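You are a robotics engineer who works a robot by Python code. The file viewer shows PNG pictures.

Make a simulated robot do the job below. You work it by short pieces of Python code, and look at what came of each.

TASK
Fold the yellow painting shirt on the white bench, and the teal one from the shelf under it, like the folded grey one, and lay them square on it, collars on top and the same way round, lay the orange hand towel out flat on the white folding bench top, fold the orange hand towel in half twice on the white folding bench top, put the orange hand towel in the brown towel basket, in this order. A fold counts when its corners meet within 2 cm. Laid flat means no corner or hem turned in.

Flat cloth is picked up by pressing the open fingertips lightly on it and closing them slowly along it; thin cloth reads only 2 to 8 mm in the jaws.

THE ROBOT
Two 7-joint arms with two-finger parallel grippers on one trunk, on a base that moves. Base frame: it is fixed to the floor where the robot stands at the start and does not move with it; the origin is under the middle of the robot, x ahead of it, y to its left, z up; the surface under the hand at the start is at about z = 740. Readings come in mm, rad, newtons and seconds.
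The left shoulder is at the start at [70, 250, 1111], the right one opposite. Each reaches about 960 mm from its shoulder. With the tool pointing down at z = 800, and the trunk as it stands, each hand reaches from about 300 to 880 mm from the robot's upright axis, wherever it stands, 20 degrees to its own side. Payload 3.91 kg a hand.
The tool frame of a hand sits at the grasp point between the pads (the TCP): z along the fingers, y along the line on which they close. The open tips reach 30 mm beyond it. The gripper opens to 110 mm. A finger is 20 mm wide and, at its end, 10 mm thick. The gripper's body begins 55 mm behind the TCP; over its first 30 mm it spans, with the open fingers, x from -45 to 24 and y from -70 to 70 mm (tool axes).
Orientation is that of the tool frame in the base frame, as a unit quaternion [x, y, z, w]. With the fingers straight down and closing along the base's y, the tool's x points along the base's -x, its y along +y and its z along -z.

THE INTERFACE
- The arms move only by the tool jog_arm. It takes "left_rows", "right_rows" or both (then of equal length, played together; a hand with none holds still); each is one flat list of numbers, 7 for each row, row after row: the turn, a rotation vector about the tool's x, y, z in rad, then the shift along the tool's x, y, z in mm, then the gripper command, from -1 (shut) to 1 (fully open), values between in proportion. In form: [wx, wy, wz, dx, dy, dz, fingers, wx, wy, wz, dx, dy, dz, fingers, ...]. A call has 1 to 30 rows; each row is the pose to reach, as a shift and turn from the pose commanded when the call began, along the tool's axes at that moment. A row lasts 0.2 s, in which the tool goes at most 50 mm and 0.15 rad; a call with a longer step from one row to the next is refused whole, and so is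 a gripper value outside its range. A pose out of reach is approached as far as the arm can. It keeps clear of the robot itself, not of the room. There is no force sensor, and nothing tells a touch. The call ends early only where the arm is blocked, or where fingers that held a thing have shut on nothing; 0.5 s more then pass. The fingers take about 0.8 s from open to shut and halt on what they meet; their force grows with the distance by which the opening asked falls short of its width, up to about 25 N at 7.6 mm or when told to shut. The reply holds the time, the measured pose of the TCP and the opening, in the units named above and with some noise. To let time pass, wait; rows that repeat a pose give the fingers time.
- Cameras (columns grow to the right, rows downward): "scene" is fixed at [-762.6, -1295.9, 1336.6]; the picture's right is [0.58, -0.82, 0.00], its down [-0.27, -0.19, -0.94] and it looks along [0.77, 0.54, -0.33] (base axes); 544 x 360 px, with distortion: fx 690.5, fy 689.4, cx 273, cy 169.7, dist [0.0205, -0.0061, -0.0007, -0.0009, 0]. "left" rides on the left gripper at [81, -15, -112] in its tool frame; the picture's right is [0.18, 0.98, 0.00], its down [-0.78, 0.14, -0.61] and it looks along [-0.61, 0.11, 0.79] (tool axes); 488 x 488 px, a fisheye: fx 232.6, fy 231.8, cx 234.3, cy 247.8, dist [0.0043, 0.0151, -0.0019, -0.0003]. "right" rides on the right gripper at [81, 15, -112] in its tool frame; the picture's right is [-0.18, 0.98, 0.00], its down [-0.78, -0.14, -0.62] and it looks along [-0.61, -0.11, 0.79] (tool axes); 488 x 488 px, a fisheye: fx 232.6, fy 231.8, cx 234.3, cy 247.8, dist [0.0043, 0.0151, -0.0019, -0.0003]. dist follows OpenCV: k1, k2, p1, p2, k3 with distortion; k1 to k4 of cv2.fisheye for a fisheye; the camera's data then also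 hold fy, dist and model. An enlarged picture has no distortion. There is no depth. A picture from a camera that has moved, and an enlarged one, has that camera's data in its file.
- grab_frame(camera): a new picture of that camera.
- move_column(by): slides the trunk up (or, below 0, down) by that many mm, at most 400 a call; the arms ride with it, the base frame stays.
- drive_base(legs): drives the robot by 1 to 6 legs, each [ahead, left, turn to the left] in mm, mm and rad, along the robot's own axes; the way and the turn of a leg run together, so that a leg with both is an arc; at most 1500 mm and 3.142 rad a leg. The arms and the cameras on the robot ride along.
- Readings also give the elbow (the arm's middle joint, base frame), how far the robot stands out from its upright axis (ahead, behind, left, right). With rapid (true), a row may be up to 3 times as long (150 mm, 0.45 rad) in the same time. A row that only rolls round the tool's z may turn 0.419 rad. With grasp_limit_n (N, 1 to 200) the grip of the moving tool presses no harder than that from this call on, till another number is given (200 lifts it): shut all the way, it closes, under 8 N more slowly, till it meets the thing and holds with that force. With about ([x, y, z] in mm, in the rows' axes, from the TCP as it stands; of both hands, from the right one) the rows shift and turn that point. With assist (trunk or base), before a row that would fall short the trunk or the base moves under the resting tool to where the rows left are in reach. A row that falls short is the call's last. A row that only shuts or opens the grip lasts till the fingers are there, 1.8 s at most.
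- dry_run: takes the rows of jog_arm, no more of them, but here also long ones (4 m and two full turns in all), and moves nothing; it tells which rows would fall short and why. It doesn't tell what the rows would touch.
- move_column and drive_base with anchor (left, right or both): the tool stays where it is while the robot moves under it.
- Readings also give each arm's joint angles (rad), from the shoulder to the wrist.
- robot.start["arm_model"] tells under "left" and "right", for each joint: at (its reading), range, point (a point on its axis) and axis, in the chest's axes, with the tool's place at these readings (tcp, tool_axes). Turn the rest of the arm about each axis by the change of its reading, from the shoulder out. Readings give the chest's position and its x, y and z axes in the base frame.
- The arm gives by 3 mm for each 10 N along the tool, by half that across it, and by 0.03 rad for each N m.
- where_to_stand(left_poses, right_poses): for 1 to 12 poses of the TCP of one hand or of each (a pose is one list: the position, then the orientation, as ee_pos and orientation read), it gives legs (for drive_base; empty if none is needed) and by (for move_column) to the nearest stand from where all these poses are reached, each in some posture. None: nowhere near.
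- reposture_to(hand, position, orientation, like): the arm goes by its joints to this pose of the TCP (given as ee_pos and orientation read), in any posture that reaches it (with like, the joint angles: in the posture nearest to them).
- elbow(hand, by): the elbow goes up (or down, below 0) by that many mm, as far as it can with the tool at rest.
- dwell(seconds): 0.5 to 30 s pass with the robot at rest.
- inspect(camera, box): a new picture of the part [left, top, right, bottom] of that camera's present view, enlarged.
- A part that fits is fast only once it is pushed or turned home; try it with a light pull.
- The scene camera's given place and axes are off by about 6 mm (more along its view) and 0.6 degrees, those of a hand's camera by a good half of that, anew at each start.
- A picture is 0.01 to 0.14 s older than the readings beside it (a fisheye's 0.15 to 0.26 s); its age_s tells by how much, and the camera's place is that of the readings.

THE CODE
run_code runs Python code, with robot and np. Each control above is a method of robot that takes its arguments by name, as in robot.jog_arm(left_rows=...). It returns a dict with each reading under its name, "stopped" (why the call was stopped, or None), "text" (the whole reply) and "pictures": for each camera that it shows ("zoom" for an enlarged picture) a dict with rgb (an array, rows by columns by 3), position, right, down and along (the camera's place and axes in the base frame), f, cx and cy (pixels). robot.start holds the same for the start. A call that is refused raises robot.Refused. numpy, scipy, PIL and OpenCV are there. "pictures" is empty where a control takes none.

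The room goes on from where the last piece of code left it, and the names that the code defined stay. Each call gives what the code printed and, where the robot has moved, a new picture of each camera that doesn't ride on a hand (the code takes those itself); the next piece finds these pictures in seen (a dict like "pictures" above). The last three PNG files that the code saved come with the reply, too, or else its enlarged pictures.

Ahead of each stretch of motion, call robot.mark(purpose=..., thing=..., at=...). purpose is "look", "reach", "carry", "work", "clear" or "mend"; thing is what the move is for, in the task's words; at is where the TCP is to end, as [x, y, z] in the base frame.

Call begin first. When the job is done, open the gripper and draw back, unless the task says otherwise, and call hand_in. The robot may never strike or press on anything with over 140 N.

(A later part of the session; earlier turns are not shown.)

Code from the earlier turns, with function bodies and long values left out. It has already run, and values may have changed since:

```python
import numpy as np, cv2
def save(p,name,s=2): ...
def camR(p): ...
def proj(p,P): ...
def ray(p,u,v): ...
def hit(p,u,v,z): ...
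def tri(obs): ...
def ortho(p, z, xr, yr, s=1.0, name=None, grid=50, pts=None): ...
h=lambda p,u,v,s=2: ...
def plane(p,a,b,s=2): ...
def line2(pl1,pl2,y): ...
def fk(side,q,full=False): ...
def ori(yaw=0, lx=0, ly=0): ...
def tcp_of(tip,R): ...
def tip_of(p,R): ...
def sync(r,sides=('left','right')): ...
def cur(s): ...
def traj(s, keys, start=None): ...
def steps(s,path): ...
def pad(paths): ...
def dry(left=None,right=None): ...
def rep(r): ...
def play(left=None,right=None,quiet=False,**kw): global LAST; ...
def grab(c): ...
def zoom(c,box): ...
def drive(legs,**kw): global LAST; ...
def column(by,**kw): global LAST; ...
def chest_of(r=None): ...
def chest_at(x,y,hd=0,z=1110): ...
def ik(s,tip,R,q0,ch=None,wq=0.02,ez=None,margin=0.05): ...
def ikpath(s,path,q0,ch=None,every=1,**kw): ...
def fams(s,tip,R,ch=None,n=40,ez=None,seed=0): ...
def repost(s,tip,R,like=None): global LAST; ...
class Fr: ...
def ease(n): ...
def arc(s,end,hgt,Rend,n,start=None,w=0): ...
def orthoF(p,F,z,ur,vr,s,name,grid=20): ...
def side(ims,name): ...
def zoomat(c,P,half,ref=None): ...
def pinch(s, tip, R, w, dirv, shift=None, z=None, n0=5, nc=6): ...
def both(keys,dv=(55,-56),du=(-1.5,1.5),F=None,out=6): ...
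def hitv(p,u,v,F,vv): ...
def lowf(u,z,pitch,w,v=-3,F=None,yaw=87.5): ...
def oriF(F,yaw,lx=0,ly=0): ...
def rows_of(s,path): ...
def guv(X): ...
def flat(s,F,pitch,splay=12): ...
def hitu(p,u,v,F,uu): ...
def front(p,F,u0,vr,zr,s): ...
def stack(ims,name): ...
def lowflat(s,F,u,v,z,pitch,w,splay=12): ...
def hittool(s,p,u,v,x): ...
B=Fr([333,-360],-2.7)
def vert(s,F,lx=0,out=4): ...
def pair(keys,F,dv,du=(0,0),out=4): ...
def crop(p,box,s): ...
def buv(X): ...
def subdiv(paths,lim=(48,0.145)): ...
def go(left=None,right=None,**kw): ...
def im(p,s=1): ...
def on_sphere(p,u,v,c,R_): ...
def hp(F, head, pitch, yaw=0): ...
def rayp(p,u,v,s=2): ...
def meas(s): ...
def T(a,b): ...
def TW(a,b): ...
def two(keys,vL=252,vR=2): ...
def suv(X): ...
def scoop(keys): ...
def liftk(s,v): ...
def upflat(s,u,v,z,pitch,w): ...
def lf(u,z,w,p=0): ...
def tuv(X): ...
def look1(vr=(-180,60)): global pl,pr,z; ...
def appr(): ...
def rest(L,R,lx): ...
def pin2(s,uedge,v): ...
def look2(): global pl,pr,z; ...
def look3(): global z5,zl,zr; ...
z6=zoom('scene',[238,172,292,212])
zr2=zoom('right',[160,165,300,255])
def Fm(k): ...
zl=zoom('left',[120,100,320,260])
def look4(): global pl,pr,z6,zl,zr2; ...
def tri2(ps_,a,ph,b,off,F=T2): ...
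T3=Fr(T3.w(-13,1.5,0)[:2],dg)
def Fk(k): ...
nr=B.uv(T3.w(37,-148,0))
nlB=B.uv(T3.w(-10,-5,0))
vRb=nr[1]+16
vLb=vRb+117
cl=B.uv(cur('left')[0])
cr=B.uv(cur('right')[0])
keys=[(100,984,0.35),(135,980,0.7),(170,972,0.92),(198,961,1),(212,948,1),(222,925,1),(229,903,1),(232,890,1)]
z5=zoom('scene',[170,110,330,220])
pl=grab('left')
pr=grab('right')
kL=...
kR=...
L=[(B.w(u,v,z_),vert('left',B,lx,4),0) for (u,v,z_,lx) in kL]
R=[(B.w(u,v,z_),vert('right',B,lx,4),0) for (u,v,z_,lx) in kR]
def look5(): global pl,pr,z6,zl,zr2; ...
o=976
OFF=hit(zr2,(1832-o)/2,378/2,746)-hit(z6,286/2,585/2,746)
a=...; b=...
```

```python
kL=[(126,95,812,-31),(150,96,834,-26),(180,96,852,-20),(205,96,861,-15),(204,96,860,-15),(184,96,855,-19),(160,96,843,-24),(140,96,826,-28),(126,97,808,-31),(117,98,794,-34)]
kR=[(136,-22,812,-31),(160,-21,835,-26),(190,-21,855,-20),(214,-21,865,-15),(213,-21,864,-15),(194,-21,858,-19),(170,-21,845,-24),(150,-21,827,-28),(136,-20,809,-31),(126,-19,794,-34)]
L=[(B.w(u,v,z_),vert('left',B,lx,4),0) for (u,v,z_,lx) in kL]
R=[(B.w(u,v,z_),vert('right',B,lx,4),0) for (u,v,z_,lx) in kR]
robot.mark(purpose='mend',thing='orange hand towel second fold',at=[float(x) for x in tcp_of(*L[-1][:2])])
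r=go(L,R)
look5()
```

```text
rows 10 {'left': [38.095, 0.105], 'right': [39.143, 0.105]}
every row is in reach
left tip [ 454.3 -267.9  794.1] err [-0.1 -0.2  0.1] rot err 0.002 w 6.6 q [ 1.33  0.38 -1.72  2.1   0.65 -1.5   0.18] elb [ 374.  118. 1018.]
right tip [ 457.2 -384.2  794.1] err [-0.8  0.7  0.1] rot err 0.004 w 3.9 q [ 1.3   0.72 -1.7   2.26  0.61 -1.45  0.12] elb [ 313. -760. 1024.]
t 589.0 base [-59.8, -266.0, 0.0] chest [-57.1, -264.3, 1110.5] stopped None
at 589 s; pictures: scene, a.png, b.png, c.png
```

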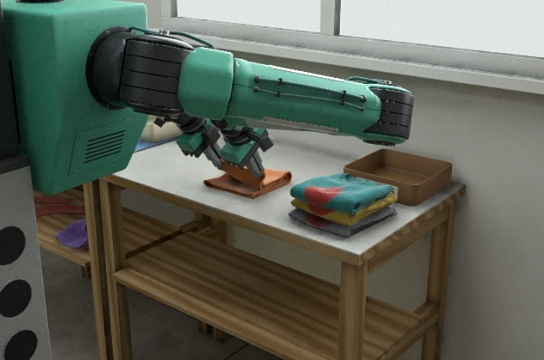

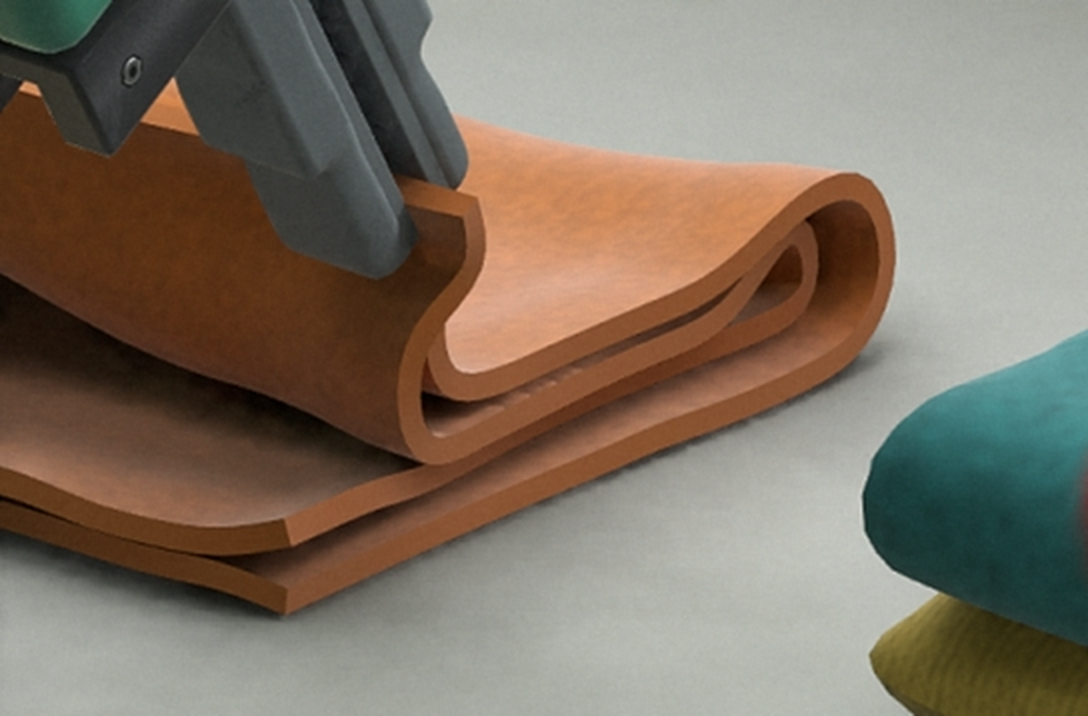

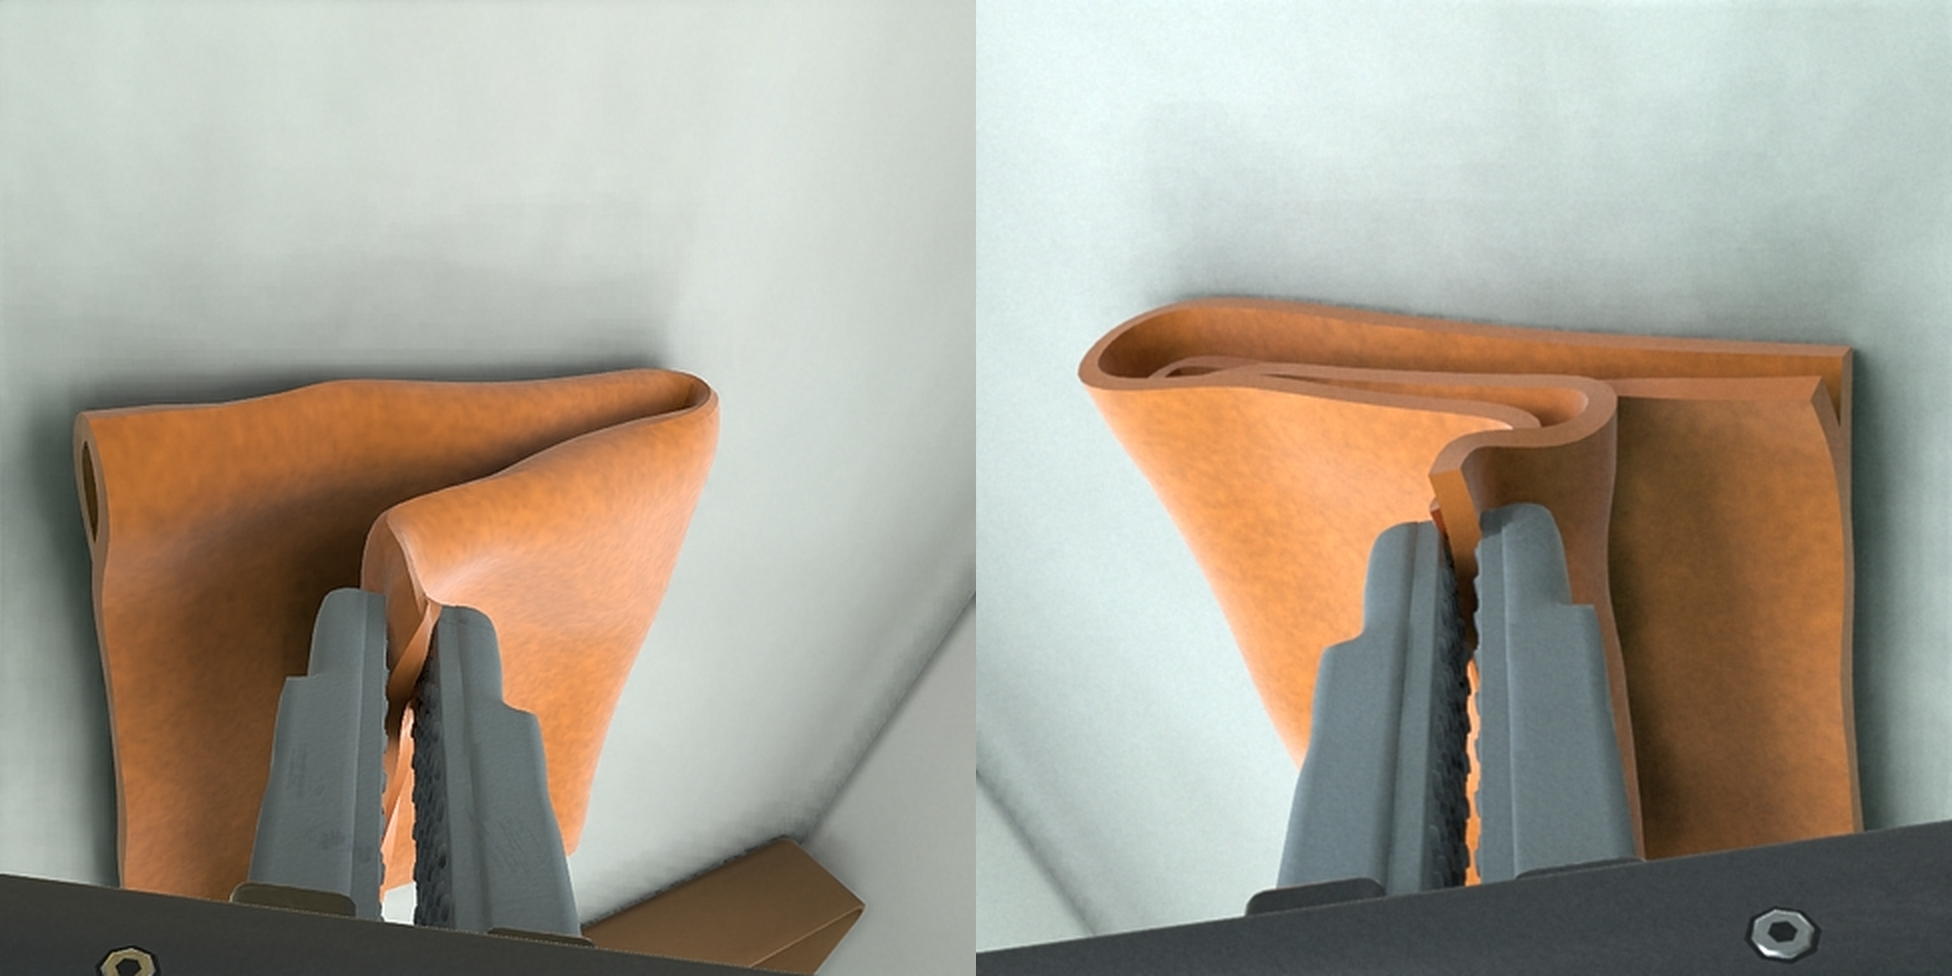

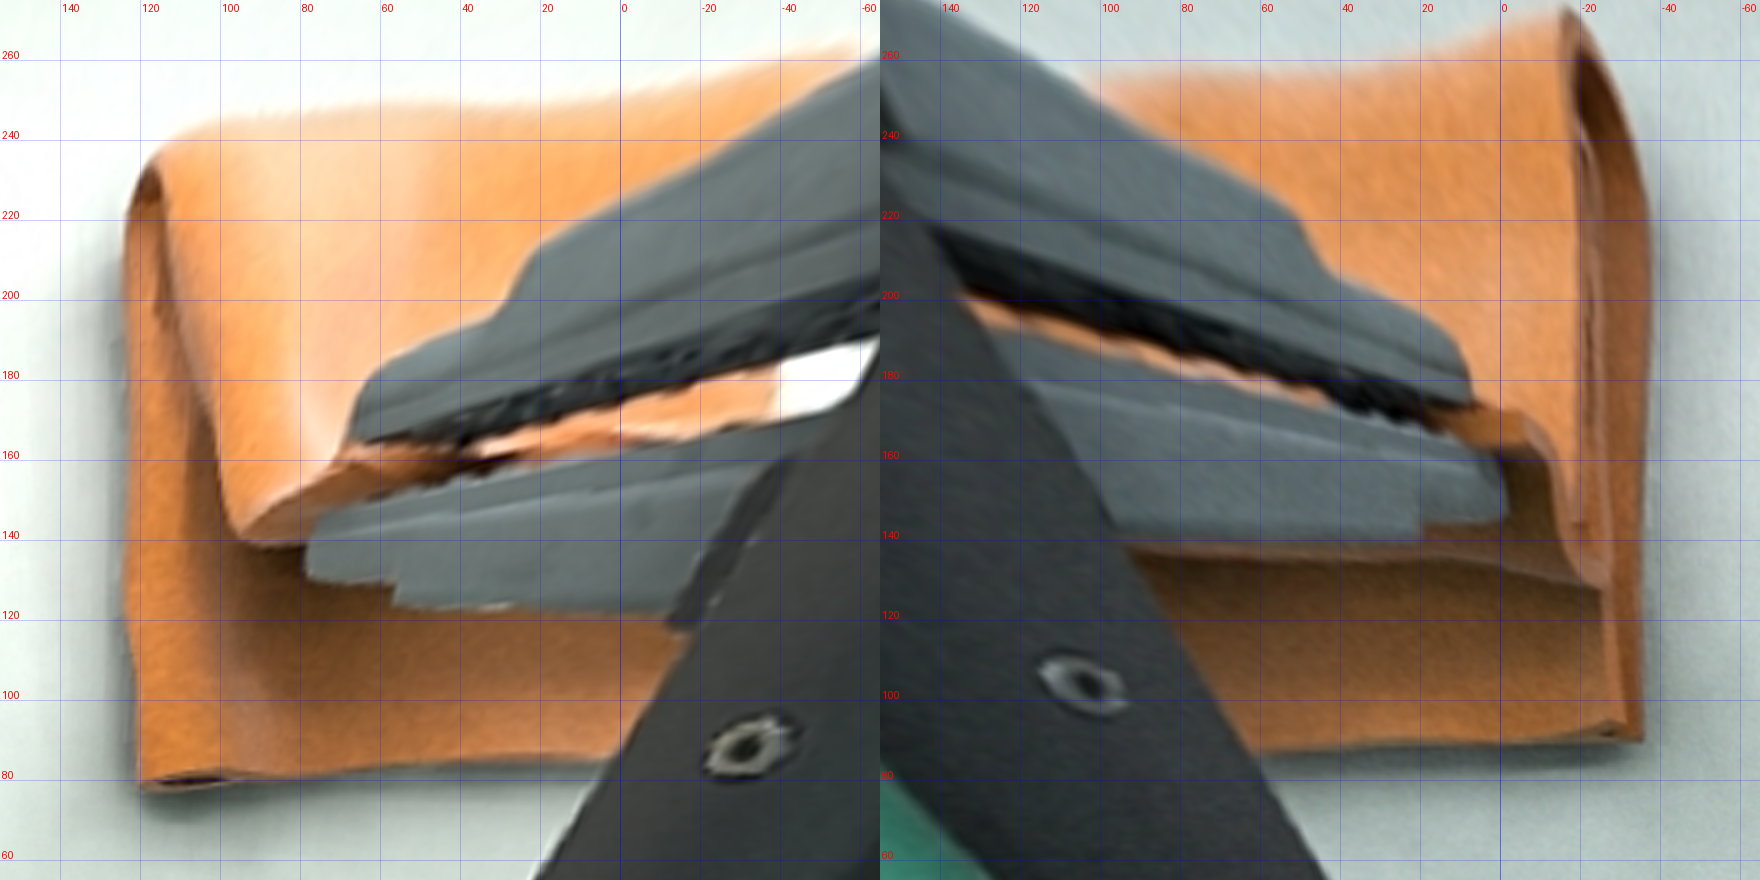

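```python
o=976
OFF=hit(zr2,(1843-o)/2,358/2,746)-hit(z6,286/2,585/2,746); print(OFF)
for nm,a,b in [('L1',(286,585),(1843,358)),('L2',(283,517),(1812,400)),('L3',(464,218),(1460,470)),('L3b',(477,196),(1430,480)),('bend',(437,463),(1590,378)),('bend2',(397,395),(1615,410)),('curve',(467,258),(1467,452)),('L4 bend',(465,374),(1505,418))]:
    print(nm,tri2(z6,a,zr2,(b[0]-o,b[1]),OFF,B))
print('left near corner',np.round(B.uv(hit(zl,84/2,413/2,752)),1))
for vv in (122,118,114,110):
    P=np.array([hitv(zl,u/2,v/2,B,vv) for u,v in [(718,400),(620,430),(500,470),(388,512),(425,594)]]); print(vv,np.round(P,1).tolist())
```

```text
[ 9.7761861  13.84976031  0.        ]
L1 (array([ 91.7, -31.8, 746. ]), 0.0)
L2 (array([ 92.3, -30.6, 756.3]), 0.3)
L3 (array([124.9, -37.5, 795.3]), 1.3)
L3b (array([128.5, -36.8, 797.5]), 1.6)
bend (array([130.4, -28.9, 752.7]), 0.4)
bend2 (array([116.6, -33.1, 768.8]), 0.1)
curve (array([130.1, -34.7, 786.8]), 0.6)
L4 bend (array([140.6, -26.4, 763.4]), 0.2)
left near corner [ 78.8 120.9]
122 [[219.7, 122.0, 763.4], [178.5, 122.0, 773.6], [139.2, 122.0, 784.1], [110.3, 122.0, 792.9], [102.7, 122.0, 814.0]]
118 [[231.4, 118.0, 755.2], [187.7, 118.0, 766.0], [146.0, 118.0, 777.1], [115.4, 118.0, 786.4], [107.3, 118.0, 808.8]]
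114 [[243.1, 114.0, 747.0], [196.8, 114.0, 758.3], [152.8, 114.0, 770.1], [120.4, 114.0, 780.0], [111.9, 114.0, 803.7]]
110 [[254.8, 110.0, 738.8], [206.0, 110.0, 750.7], [159.6, 110.0, 763.1], [125.5, 110.0, 773.5], [116.5, 110.0, 798.5]]
at 589 s; pictures: none, as the robot has not moved
```

```python
L=traj('left',[(1,B.w(111,100,784),vert('left',B,-42,4),0),(1,B.w(106,101,777),vert('left',B,-48,4),0),(1,B.w(104,101,774),vert('left',B,-50,4),0)])
R=traj('right',[(1,B.w(113,-18,782),vert('right',B,-42,4),0),(1,B.w(102,-17,772),vert('right',B,-48,4),0),(1,B.w(97,-17,767),vert('right',B,-50,4),0)])
robot.mark(purpose='work',thing='orange hand towel second fold',at=[float(x) for x in tcp_of(*L[-1][:2])])
r=go(L,R)
z6=zoom('scene',[195,155,305,215]); save(z6,'a.png',2)
zr2=zoom('right',[140,150,320,255]); zl=zoom('left',[150,130,350,250]); side([im(zl,2),im(zr2,2)],'b.png')
```

```text
rows 3 {'left': [15.757, 0.14], 'right': [21.888, 0.14]}
every row is in reach
left tip [ 441.5 -264.6  774.5] err [-0.1 -0.6  0.5] rot err 0.005 w 6.6 q [ 1.27  0.35 -1.89  2.16  0.23 -1.61  0.34] elb [370. 107. 991.]
right tip [ 428.4 -380.9  767.3] err [-0.7  0.6  0.3] rot err 0.008 w 3.6 q [ 1.16  0.68 -1.86  2.33  0.09 -1.58  0.28] elb [ 305. -749.  976.]
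t 589.9 base [-59.9, -266.0, 0.0] chest [-57.6, -264.3, 1110.3] stopped None
at 590 s; pictures: scene, a.png, b.png
```

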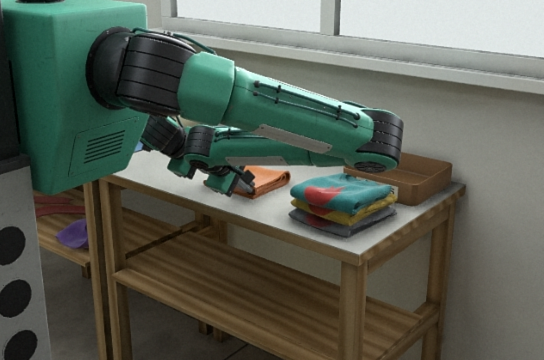

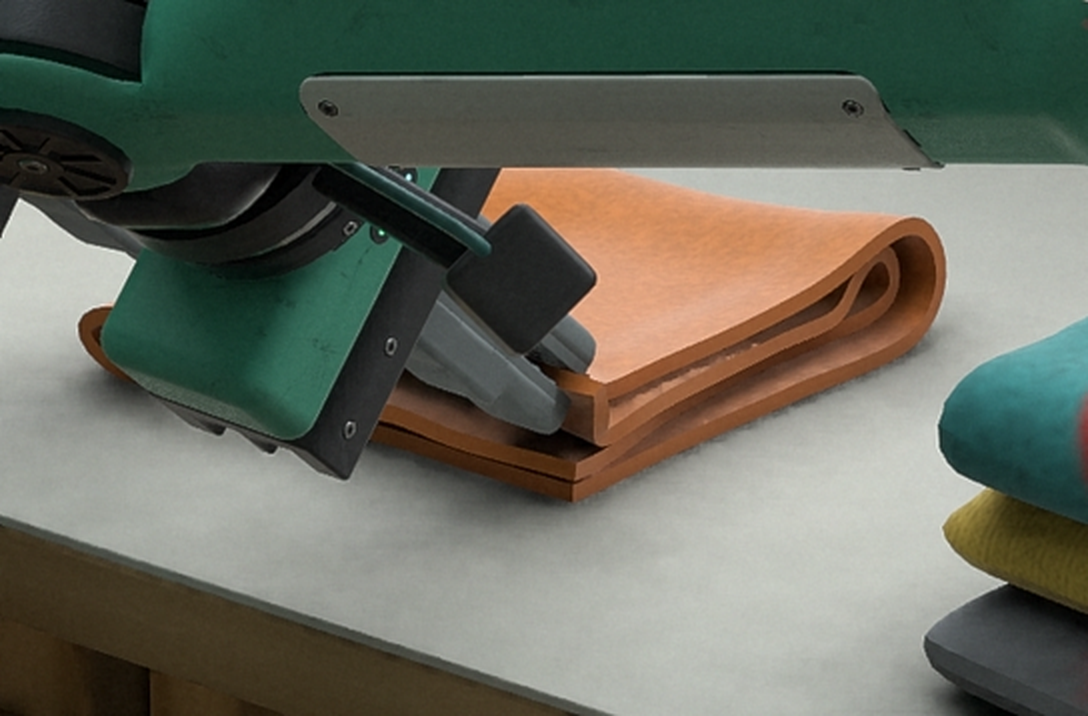

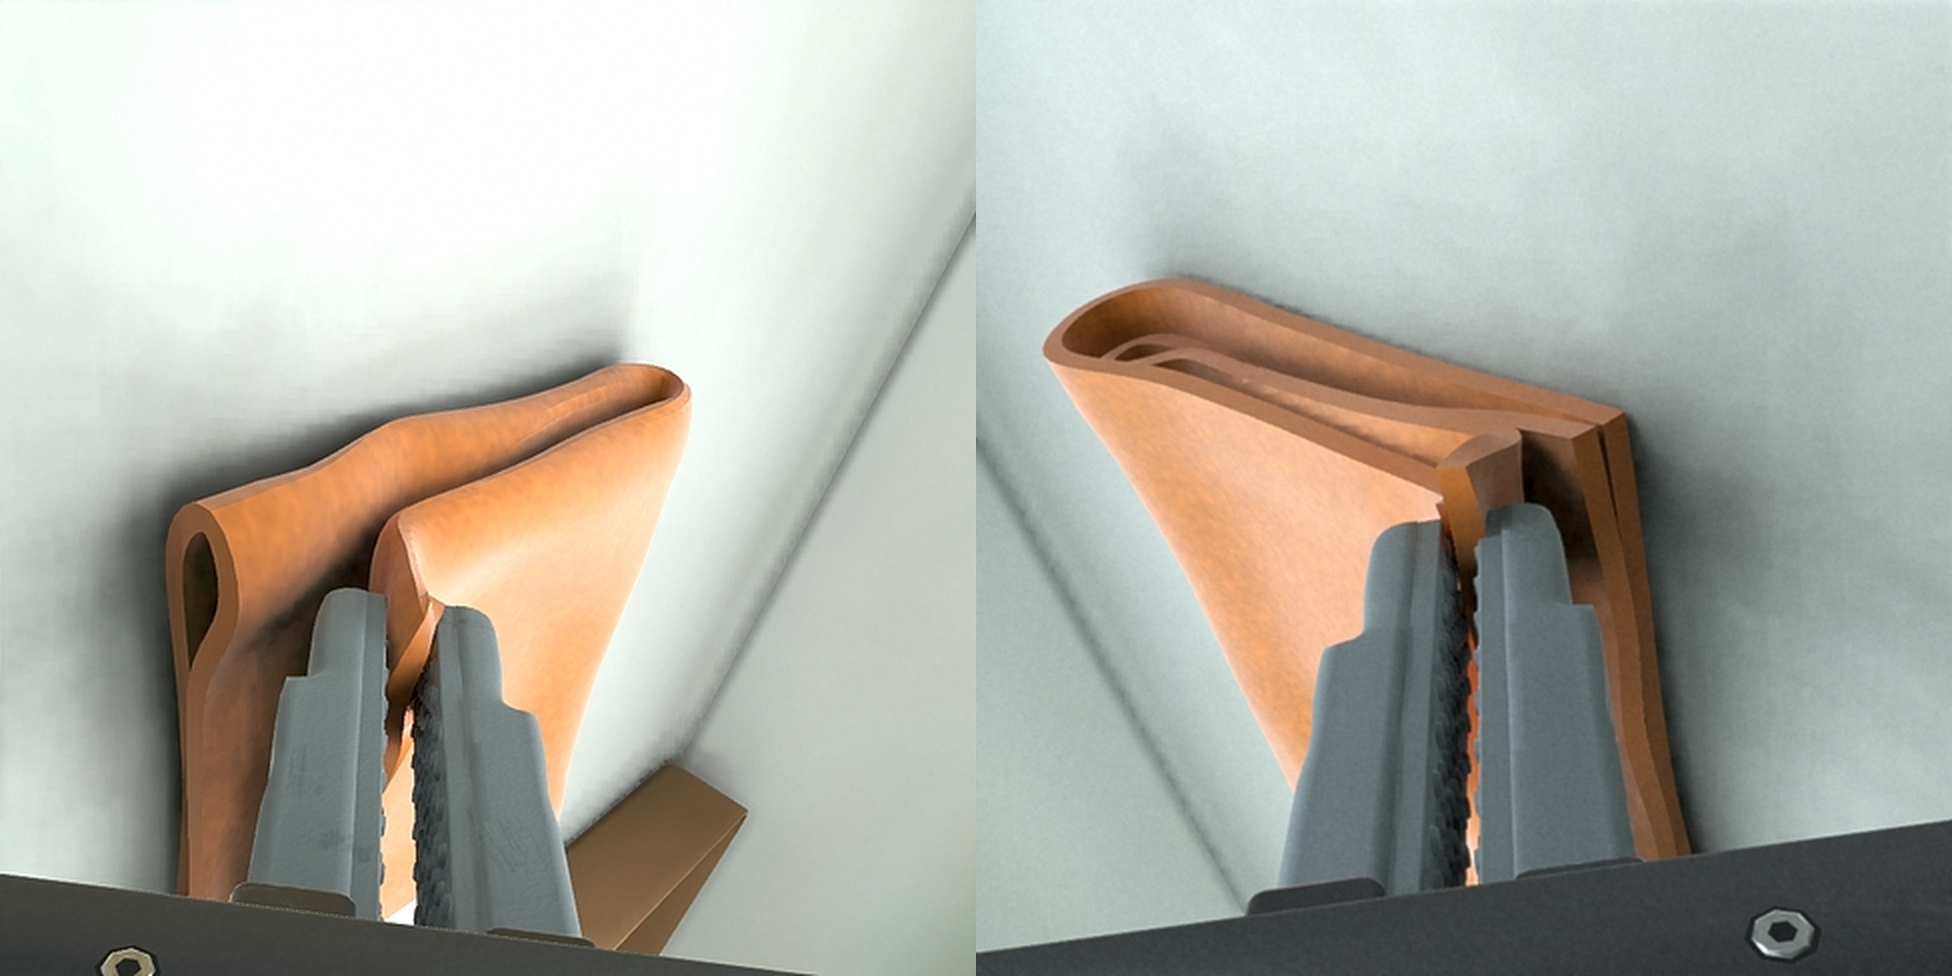

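```python
o=976
print('L1 scene',np.round(B.uv(hit(z6,574/2,483/2,746)+OFF),1),'hand',np.round(B.uv(hit(zr2,(1612-o)/2,420/2,746)),1))
OFF2=hit(zr2,(1608-o)/2,422/2,746)-hit(z6,574/2,483/2,746)
for nm,a,b in [('L2',(574,462),(1572,438)),('L3',(593,393),(1465,468)),('L3b',(606,383),(1438,475)),('bend',(600,445),(1520,432))]:
    print(nm,tri2(z6,a,zr2,(b[0]-o,b[1]),OFF2,B))
print('left near corner',np.round(B.uv(hit(zl,192/2,505/2,752)),1))
for vv in (122,118,114):
    P=np.array([hitv(zl,u/2,v/2,B,vv) for u,v in [(690,395),(600,425),(500,475),(400,515),(428,596)]]); print(vv,np.round(P,1).tolist())
```

```text
L1 scene [ 91.8 -32.4] hand [ 89.3 -33.3]
L2 (array([ 92.7, -32. , 750.7]), 1.0)
L3 (array([ 93.6, -36.3, 768.4]), 0.3)
L3b (array([104.5, -30.8, 765.9]), 0.1)
bend (array([103.7, -30.3, 751. ]), 0.7)
left near corner [ 77.3 121.6]
122 [[218.6, 122.0, 764.7], [175.9, 122.0, 764.6], [133.2, 122.0, 768.9], [104.1, 122.0, 769.9], [89.2, 122.0, 787.7]]
118 [[232.1, 118.0, 759.7], [186.8, 118.0, 759.6], [141.7, 118.0, 764.1], [110.9, 118.0, 765.2], [95.2, 118.0, 784.1]]
114 [[245.6, 114.0, 754.7], [197.8, 114.0, 754.6], [150.2, 114.0, 759.4], [117.7, 114.0, 760.5], [101.1, 114.0, 780.5]]
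at 590 s; pictures: none, as the robot has not moved
```

```python
L=traj('left',[(2,B.w(108,101,779),vert('left',B,-50,4),20),(2,B.w(84,101,782),vert('left',B,-38,4),22),(2,B.w(62,101,786),vert('left',B,-28,4),22),(1,B.w(56,101,800),vert('left',B,-24,4),22)])
R=traj('right',[(2,B.w(101,-17,773),vert('right',B,-50,4),20),(2,B.w(80,-17,774),vert('right',B,-38,4),22),(2,B.w(62,-17,778),vert('right',B,-28,4),22),(1,B.w(58,-17,795),vert('right',B,-24,4),22)])
robot.mark(purpose='clear',thing='orange hand towel',at=[float(x) for x in tcp_of(*L[-1][:2])])
r=go(L,R)
z6=zoom('scene',[195,150,305,215]); save(z6,'a.png',2)
zr2=zoom('right',[100,130,280,290]); zl=zoom('left',[190,130,370,290]); side([im(zl,2),im(zr2,2)],'b.png')
pl=grab('left'); pr=grab('right')
a=orthoF(pl,B,755,(55,275),(-65,155),4,None); b=orthoF(pr,B,755,(55,275),(-65,155),4,None); side([a,b],'c.png')
```

```text
rows 7 {'left': [15.476, 0.105], 'right': [18.042, 0.105]}
every row is in reach
left tip [ 393.3 -262.1  800. ] err [-0.4 -0.4  0. ] rot err 0.005 w 20.4 q [ 1.32  0.39 -1.68  2.2   0.84 -1.56  0.21] elb [ 373.  121. 1017.]
right tip [ 389.4 -379.1  795.2] err [-0.7  0.7  0.2] rot err 0.004 w 22.8 q [ 1.27  0.71 -1.66  2.36  0.78 -1.53  0.16] elb [ 312. -759. 1017.]
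t 591.9 base [-59.9, -266.0, 0.0] chest [-57.4, -264.4, 1110.8] stopped None
at 592 s; pictures: scene, a.png, b.png, c.png
```

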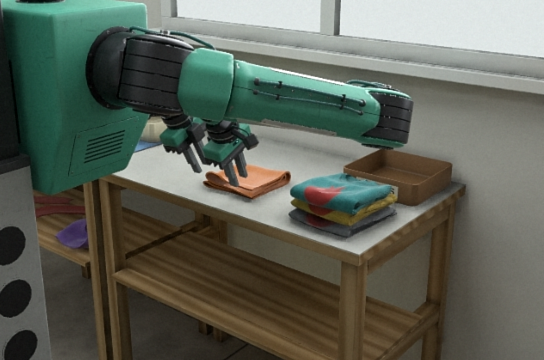

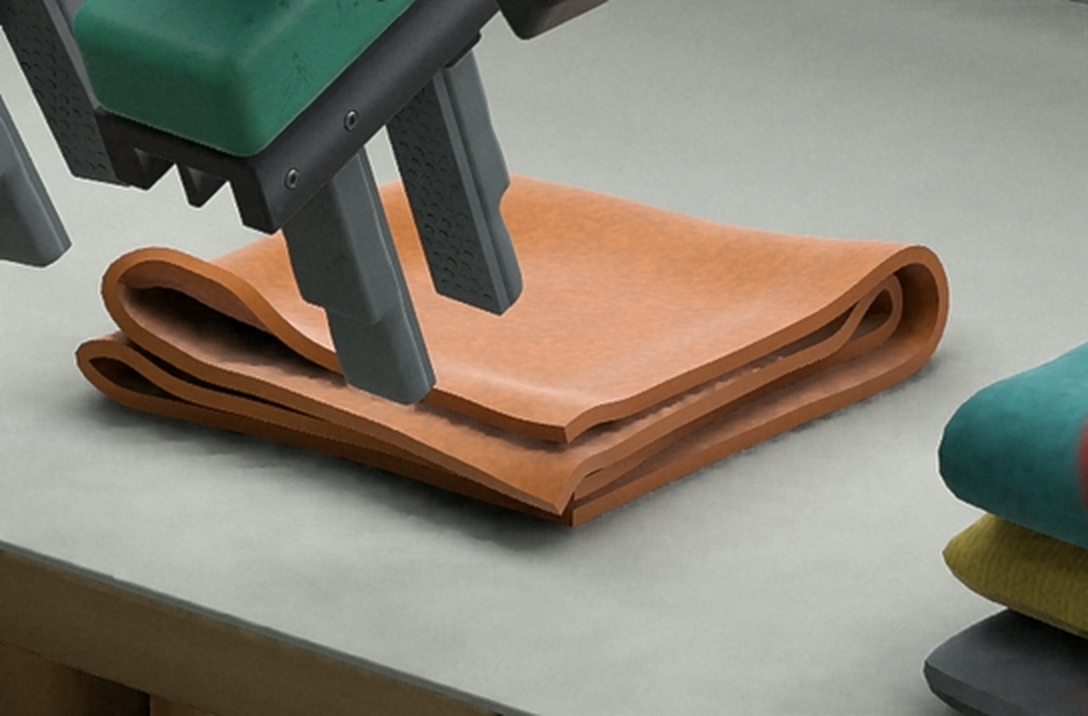

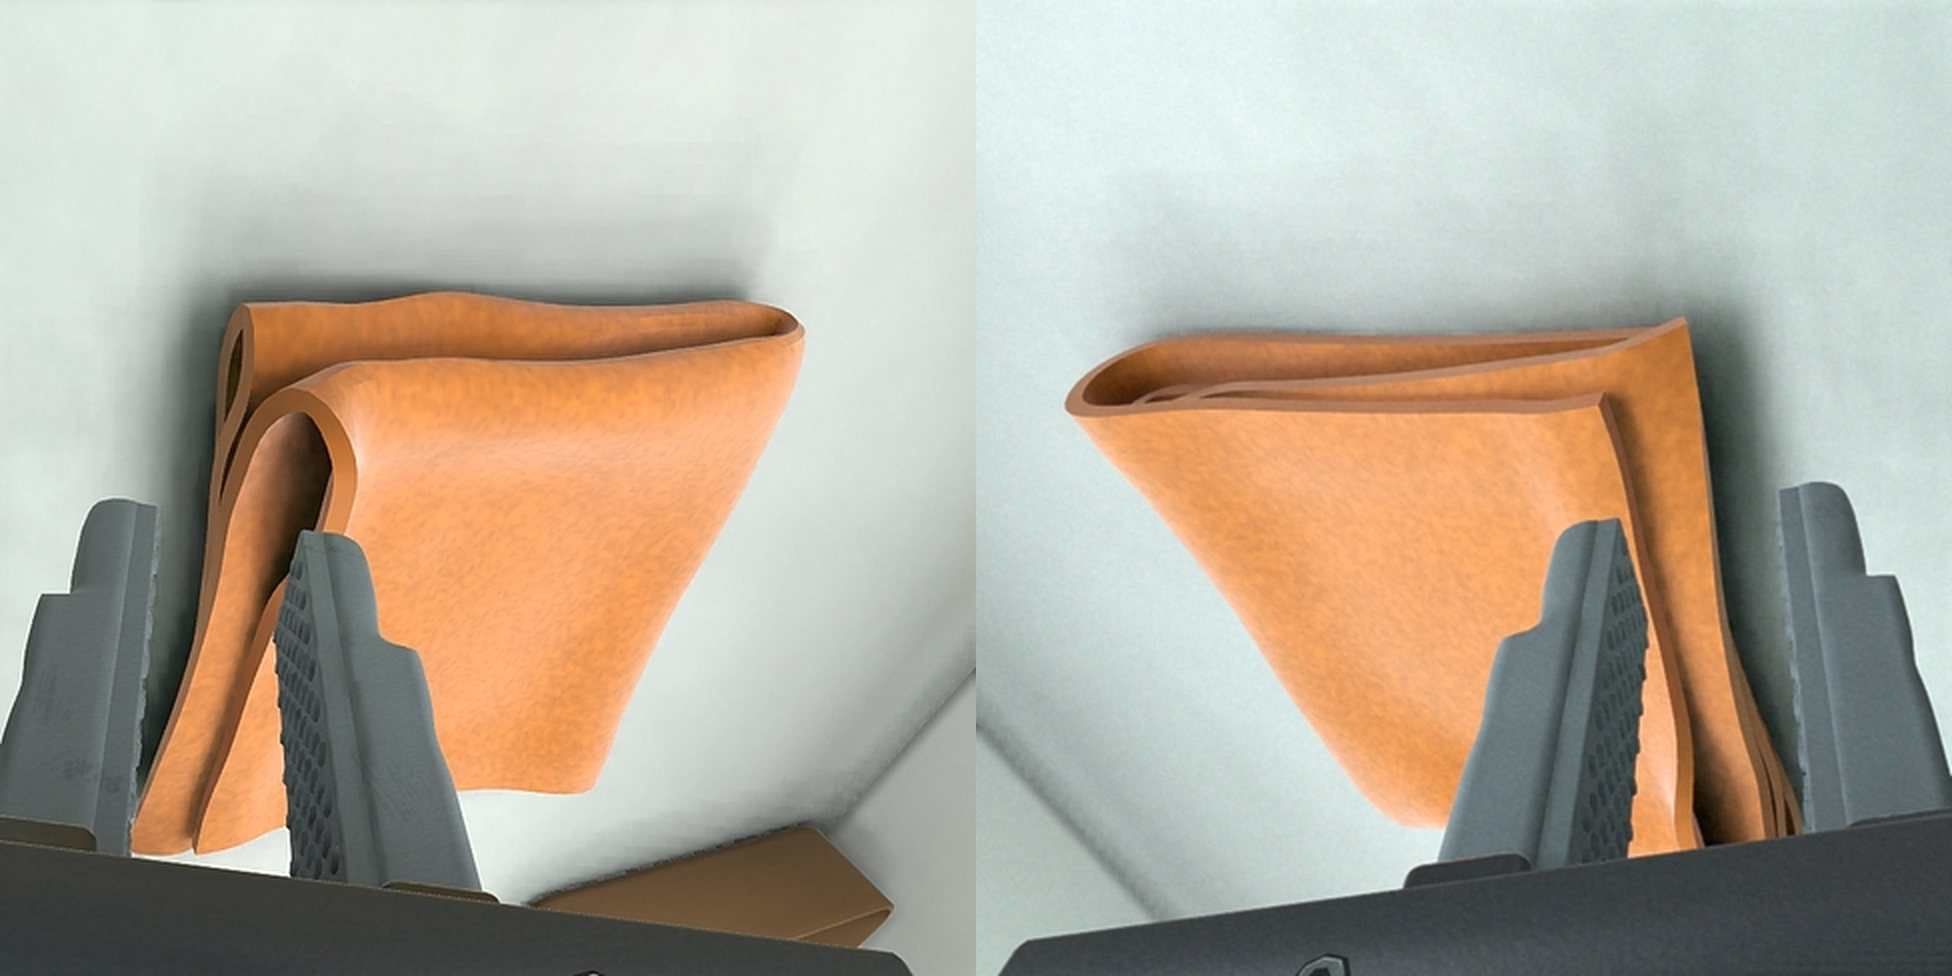

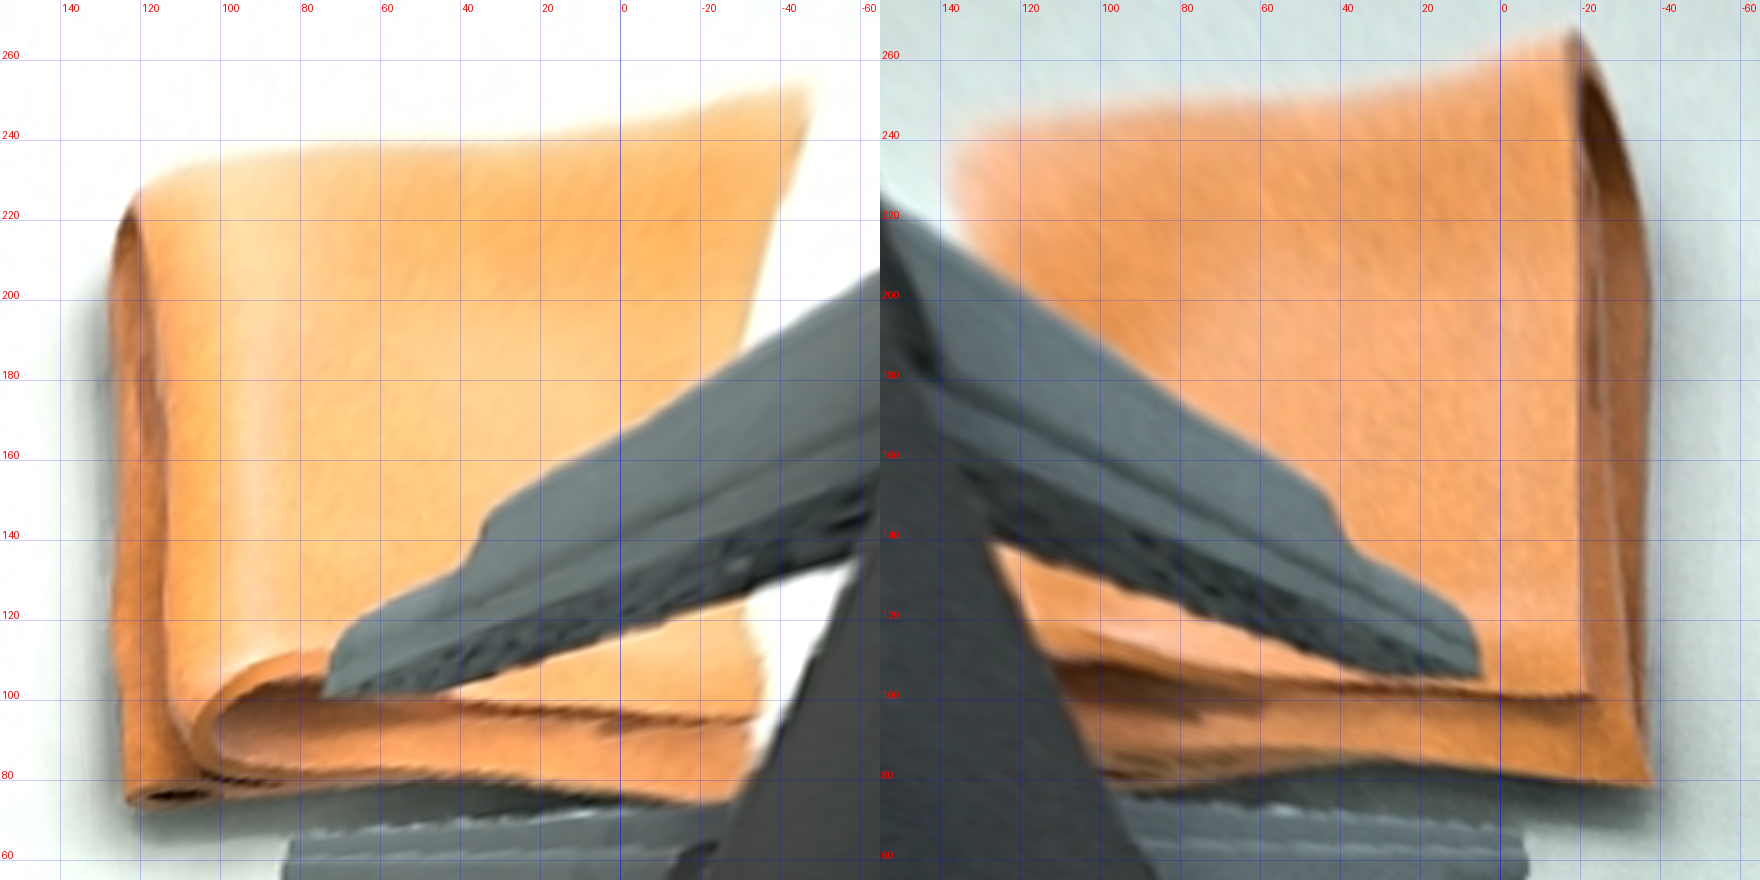

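```python
zs=zoom('scene',[240,185,270,205]); save(zs,'a.png',2)
zh=zoom('right',[195,165,255,225]); save(zh,'b.png',2)
zh2=zoom('left',[195,260,265,330]); save(zh2,'c.png',2)
```

```text
at 592 s; pictures: a.png, b.png, c.png
```

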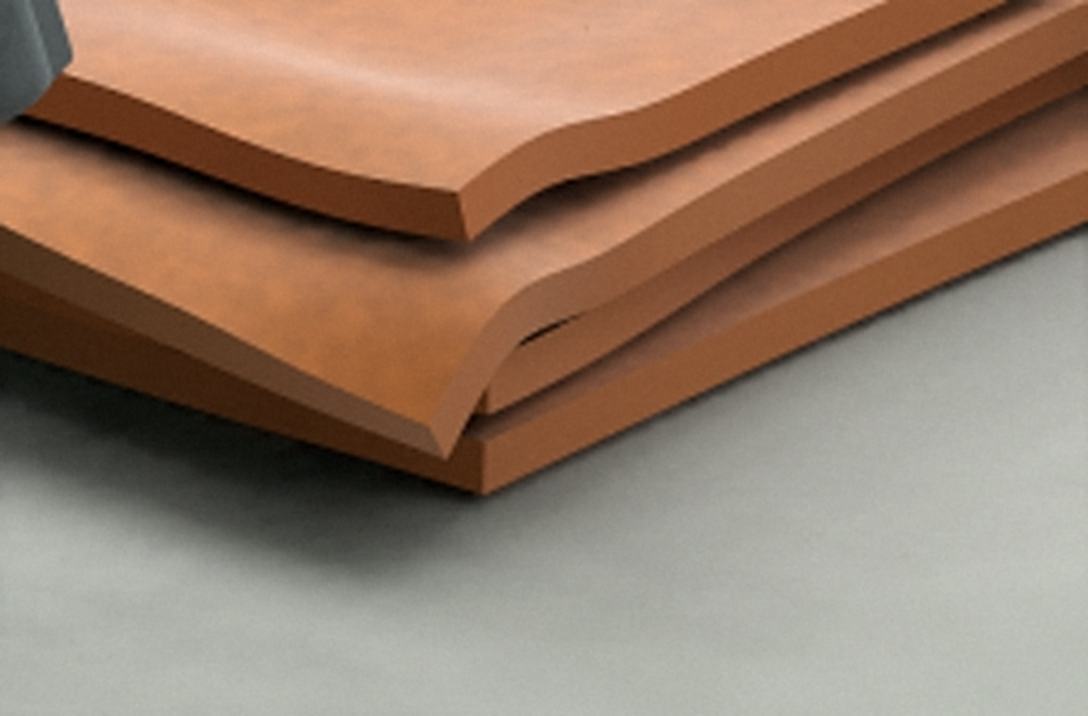

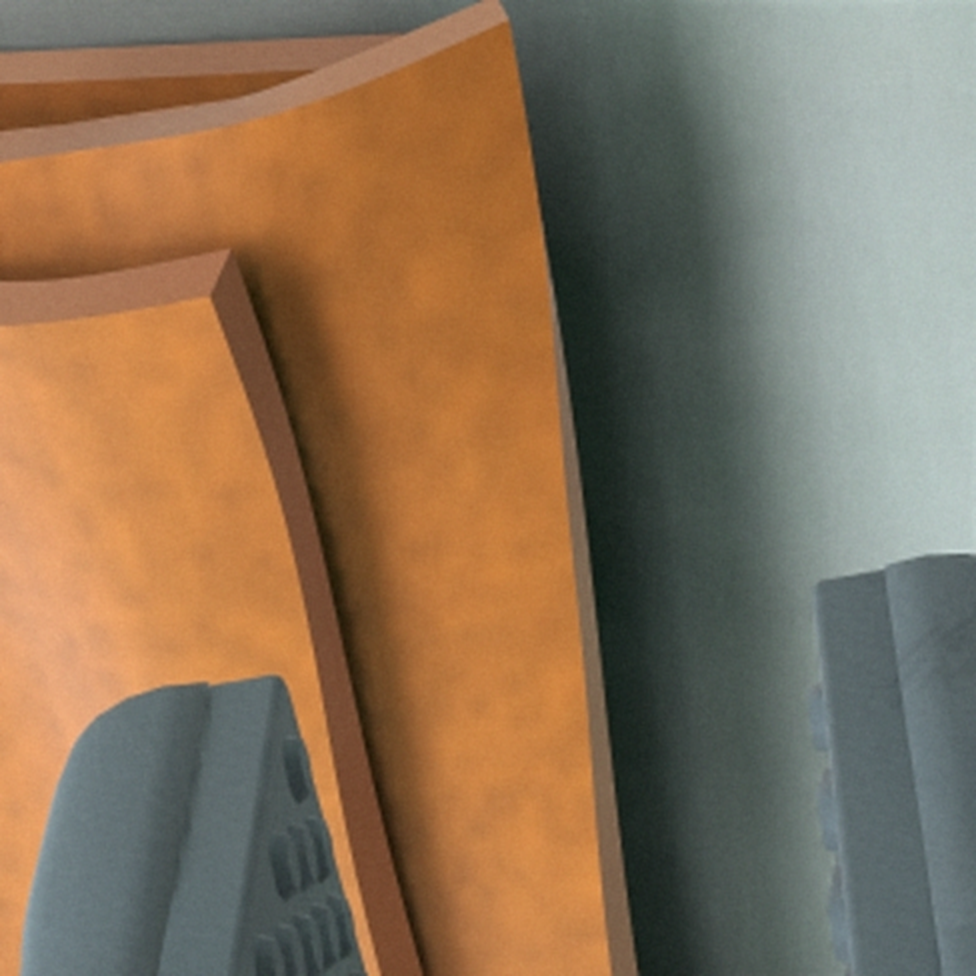

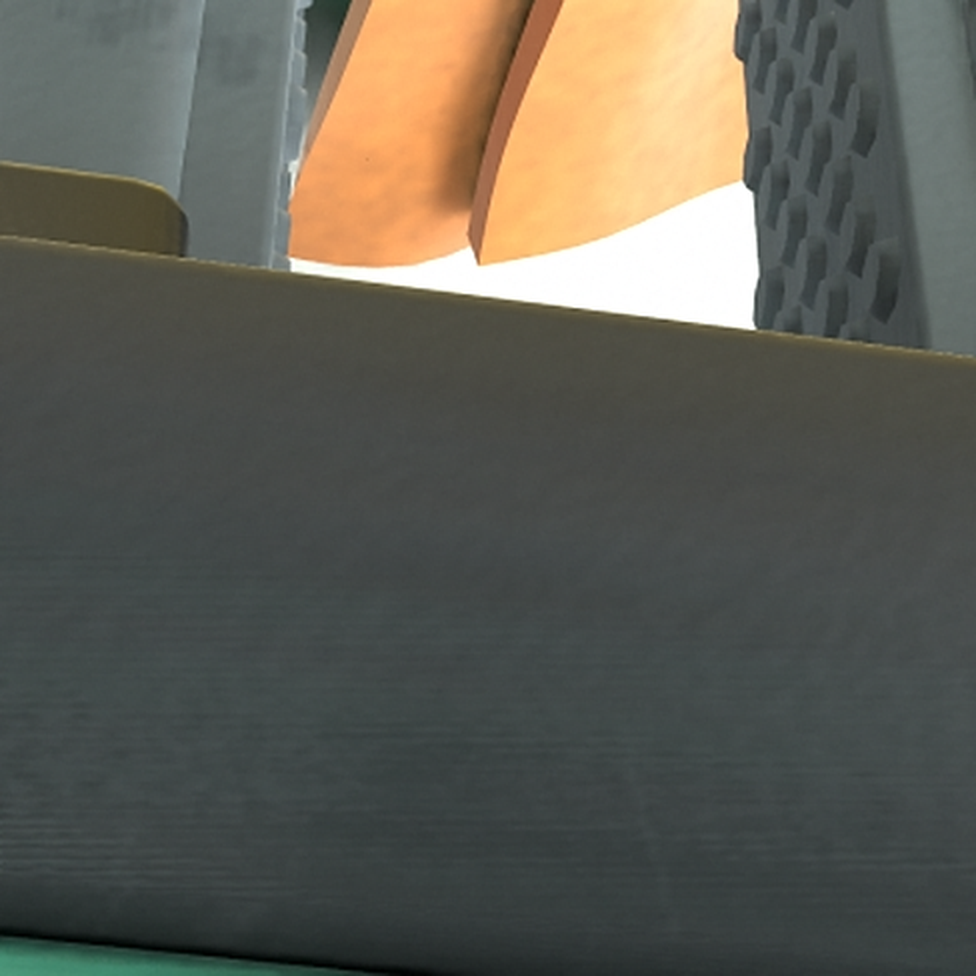

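```python
print('L1 top',np.round(B.uv(hit(zs,484/2,440/2,746)+OFF),1))
C={}
for nm,a,b in [('L3t',(431,428),(512,22)),('L3b',(446,460),(498,0)),('L4t',(459,193),(210,296)),('L4b',(468,240),(231,249))]:
    C[nm]=tri2(zs,a,zh,b,OFF,B); print(nm,C[nm])
L1c=np.r_[B.uv(hit(zs,484/2,440/2,746)+OFF),743.8]; L3c=(C['L3t'][0]+C['L3b'][0])/2; L4c=(C['L4t'][0]+C['L4b'][0])/2
for nm,a,b in [('13',L1c,L3c),('14',L1c,L4c),('34',L3c,L4c)]: print(nm,np.round(b-a,1),'2D',round(np.linalg.norm((b-a)[:2]),1),'3D',round(np.linalg.norm(b-a),1))
OFFL=hit(zl,240/2,307/2,750)-hit(z6,77/2,357/2,750); print(OFFL)
print('lower mid',tri2(z6,(78,357),zl,(243,305),OFF,B),'upper mid',tri2(z6,(103,290),zl,(287,385),OFF,B))
print('lower mid',tri2(z6,(78,357),zl,(243,305),OFFL,B),'upper mid',tri2(z6,(103,290),zl,(287,385),OFFL,B))
```

```text
L1 top [ 90.9 -32.7]
L3t (array([ 80.4, -35.4, 750.9]), 0.6)
L3b (array([ 83. , -35.1, 747.4]), 0.3)
L4t (array([ 95.6, -25.9, 763.2]), 0.6)
L4b (array([ 96.1, -26.6, 759.4]), 0.3)
13 [-9.2 -2.5  5.4] 2D 9.5 3D 10.9
14 [ 5.   6.5 17.5] 2D 8.2 3D 19.3
34 [14.1  9.  12.1] 2D 16.8 3D 20.7
[ 2.04499691 15.3718276   0.        ]
lower mid (array([ 79.9, 120.1, 747.6]), 6.0) upper mid (array([ 82.4, 113.1, 765.3]), 6.1)
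lower mid (array([ 78.7, 121.1, 749.8]), 0.0) upper mid (array([ 80.9, 114.4, 767.7]), 0.4)
at 592 s; pictures: none, as the robot has not moved
```

```python
L=traj('left',[(3,B.w(100,101,795),vert('left',B,-8,4),16),(2,B.w(107,101,780),vert('left',B,0,4),16),(3,B.w(104,97,764),None,16),(2,B.w(102,95,758),None,16),(2,B.w(92,95,758),None,16)])
R=traj('right',[(3,B.w(108,-8,785),vert('right',B,-8,4),16),(2,B.w(120,-7,766),vert('right',B,0,4),16),(3,B.w(115,-14,761),None,16),(2,B.w(112,-16,758),None,16),(2,B.w(102,-16,758),None,16)])
robot.mark(purpose='work',thing='orange hand towel',at=[float(x) for x in tcp_of(*R[-1][:2])])
r=go(L,R)
z6=zoom('scene',[195,150,305,215]); save(z6,'a.png',2)
zr2=zoom('right',[140,130,300,290]); zl=zoom('left',[170,130,330,290]); side([im(zl,2),im(zr2,2)],'b.png')
zs=zoom('scene',[236,185,266,205]); save(zs,'c.png',2)
```

```text
rows 12 {'left': [22.682, 0.093], 'right': [25.363, 0.093]}
every row is in reach
left tip [ 429.2 -269.4  758.3] err [-0.1  0.1  0.3] rot err 0.003 w 16.5 q [ 1.27  0.36 -1.58  1.83  1.28 -1.46 -0.15] elb [371. 112. 999.]
right tip [ 433.9 -380.3  758.6] err [-0.2  0.5  0.6] rot err 0.006 w 14.7 q [ 1.28  0.68 -1.58  1.99  1.29 -1.41 -0.2 ] elb [ 320. -748. 1017.]
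t 594.9 base [-59.8, -266.0, 0.0] chest [-57.1, -264.3, 1110.8] stopped None
at 595 s; pictures: scene, a.png, b.png, c.png
```

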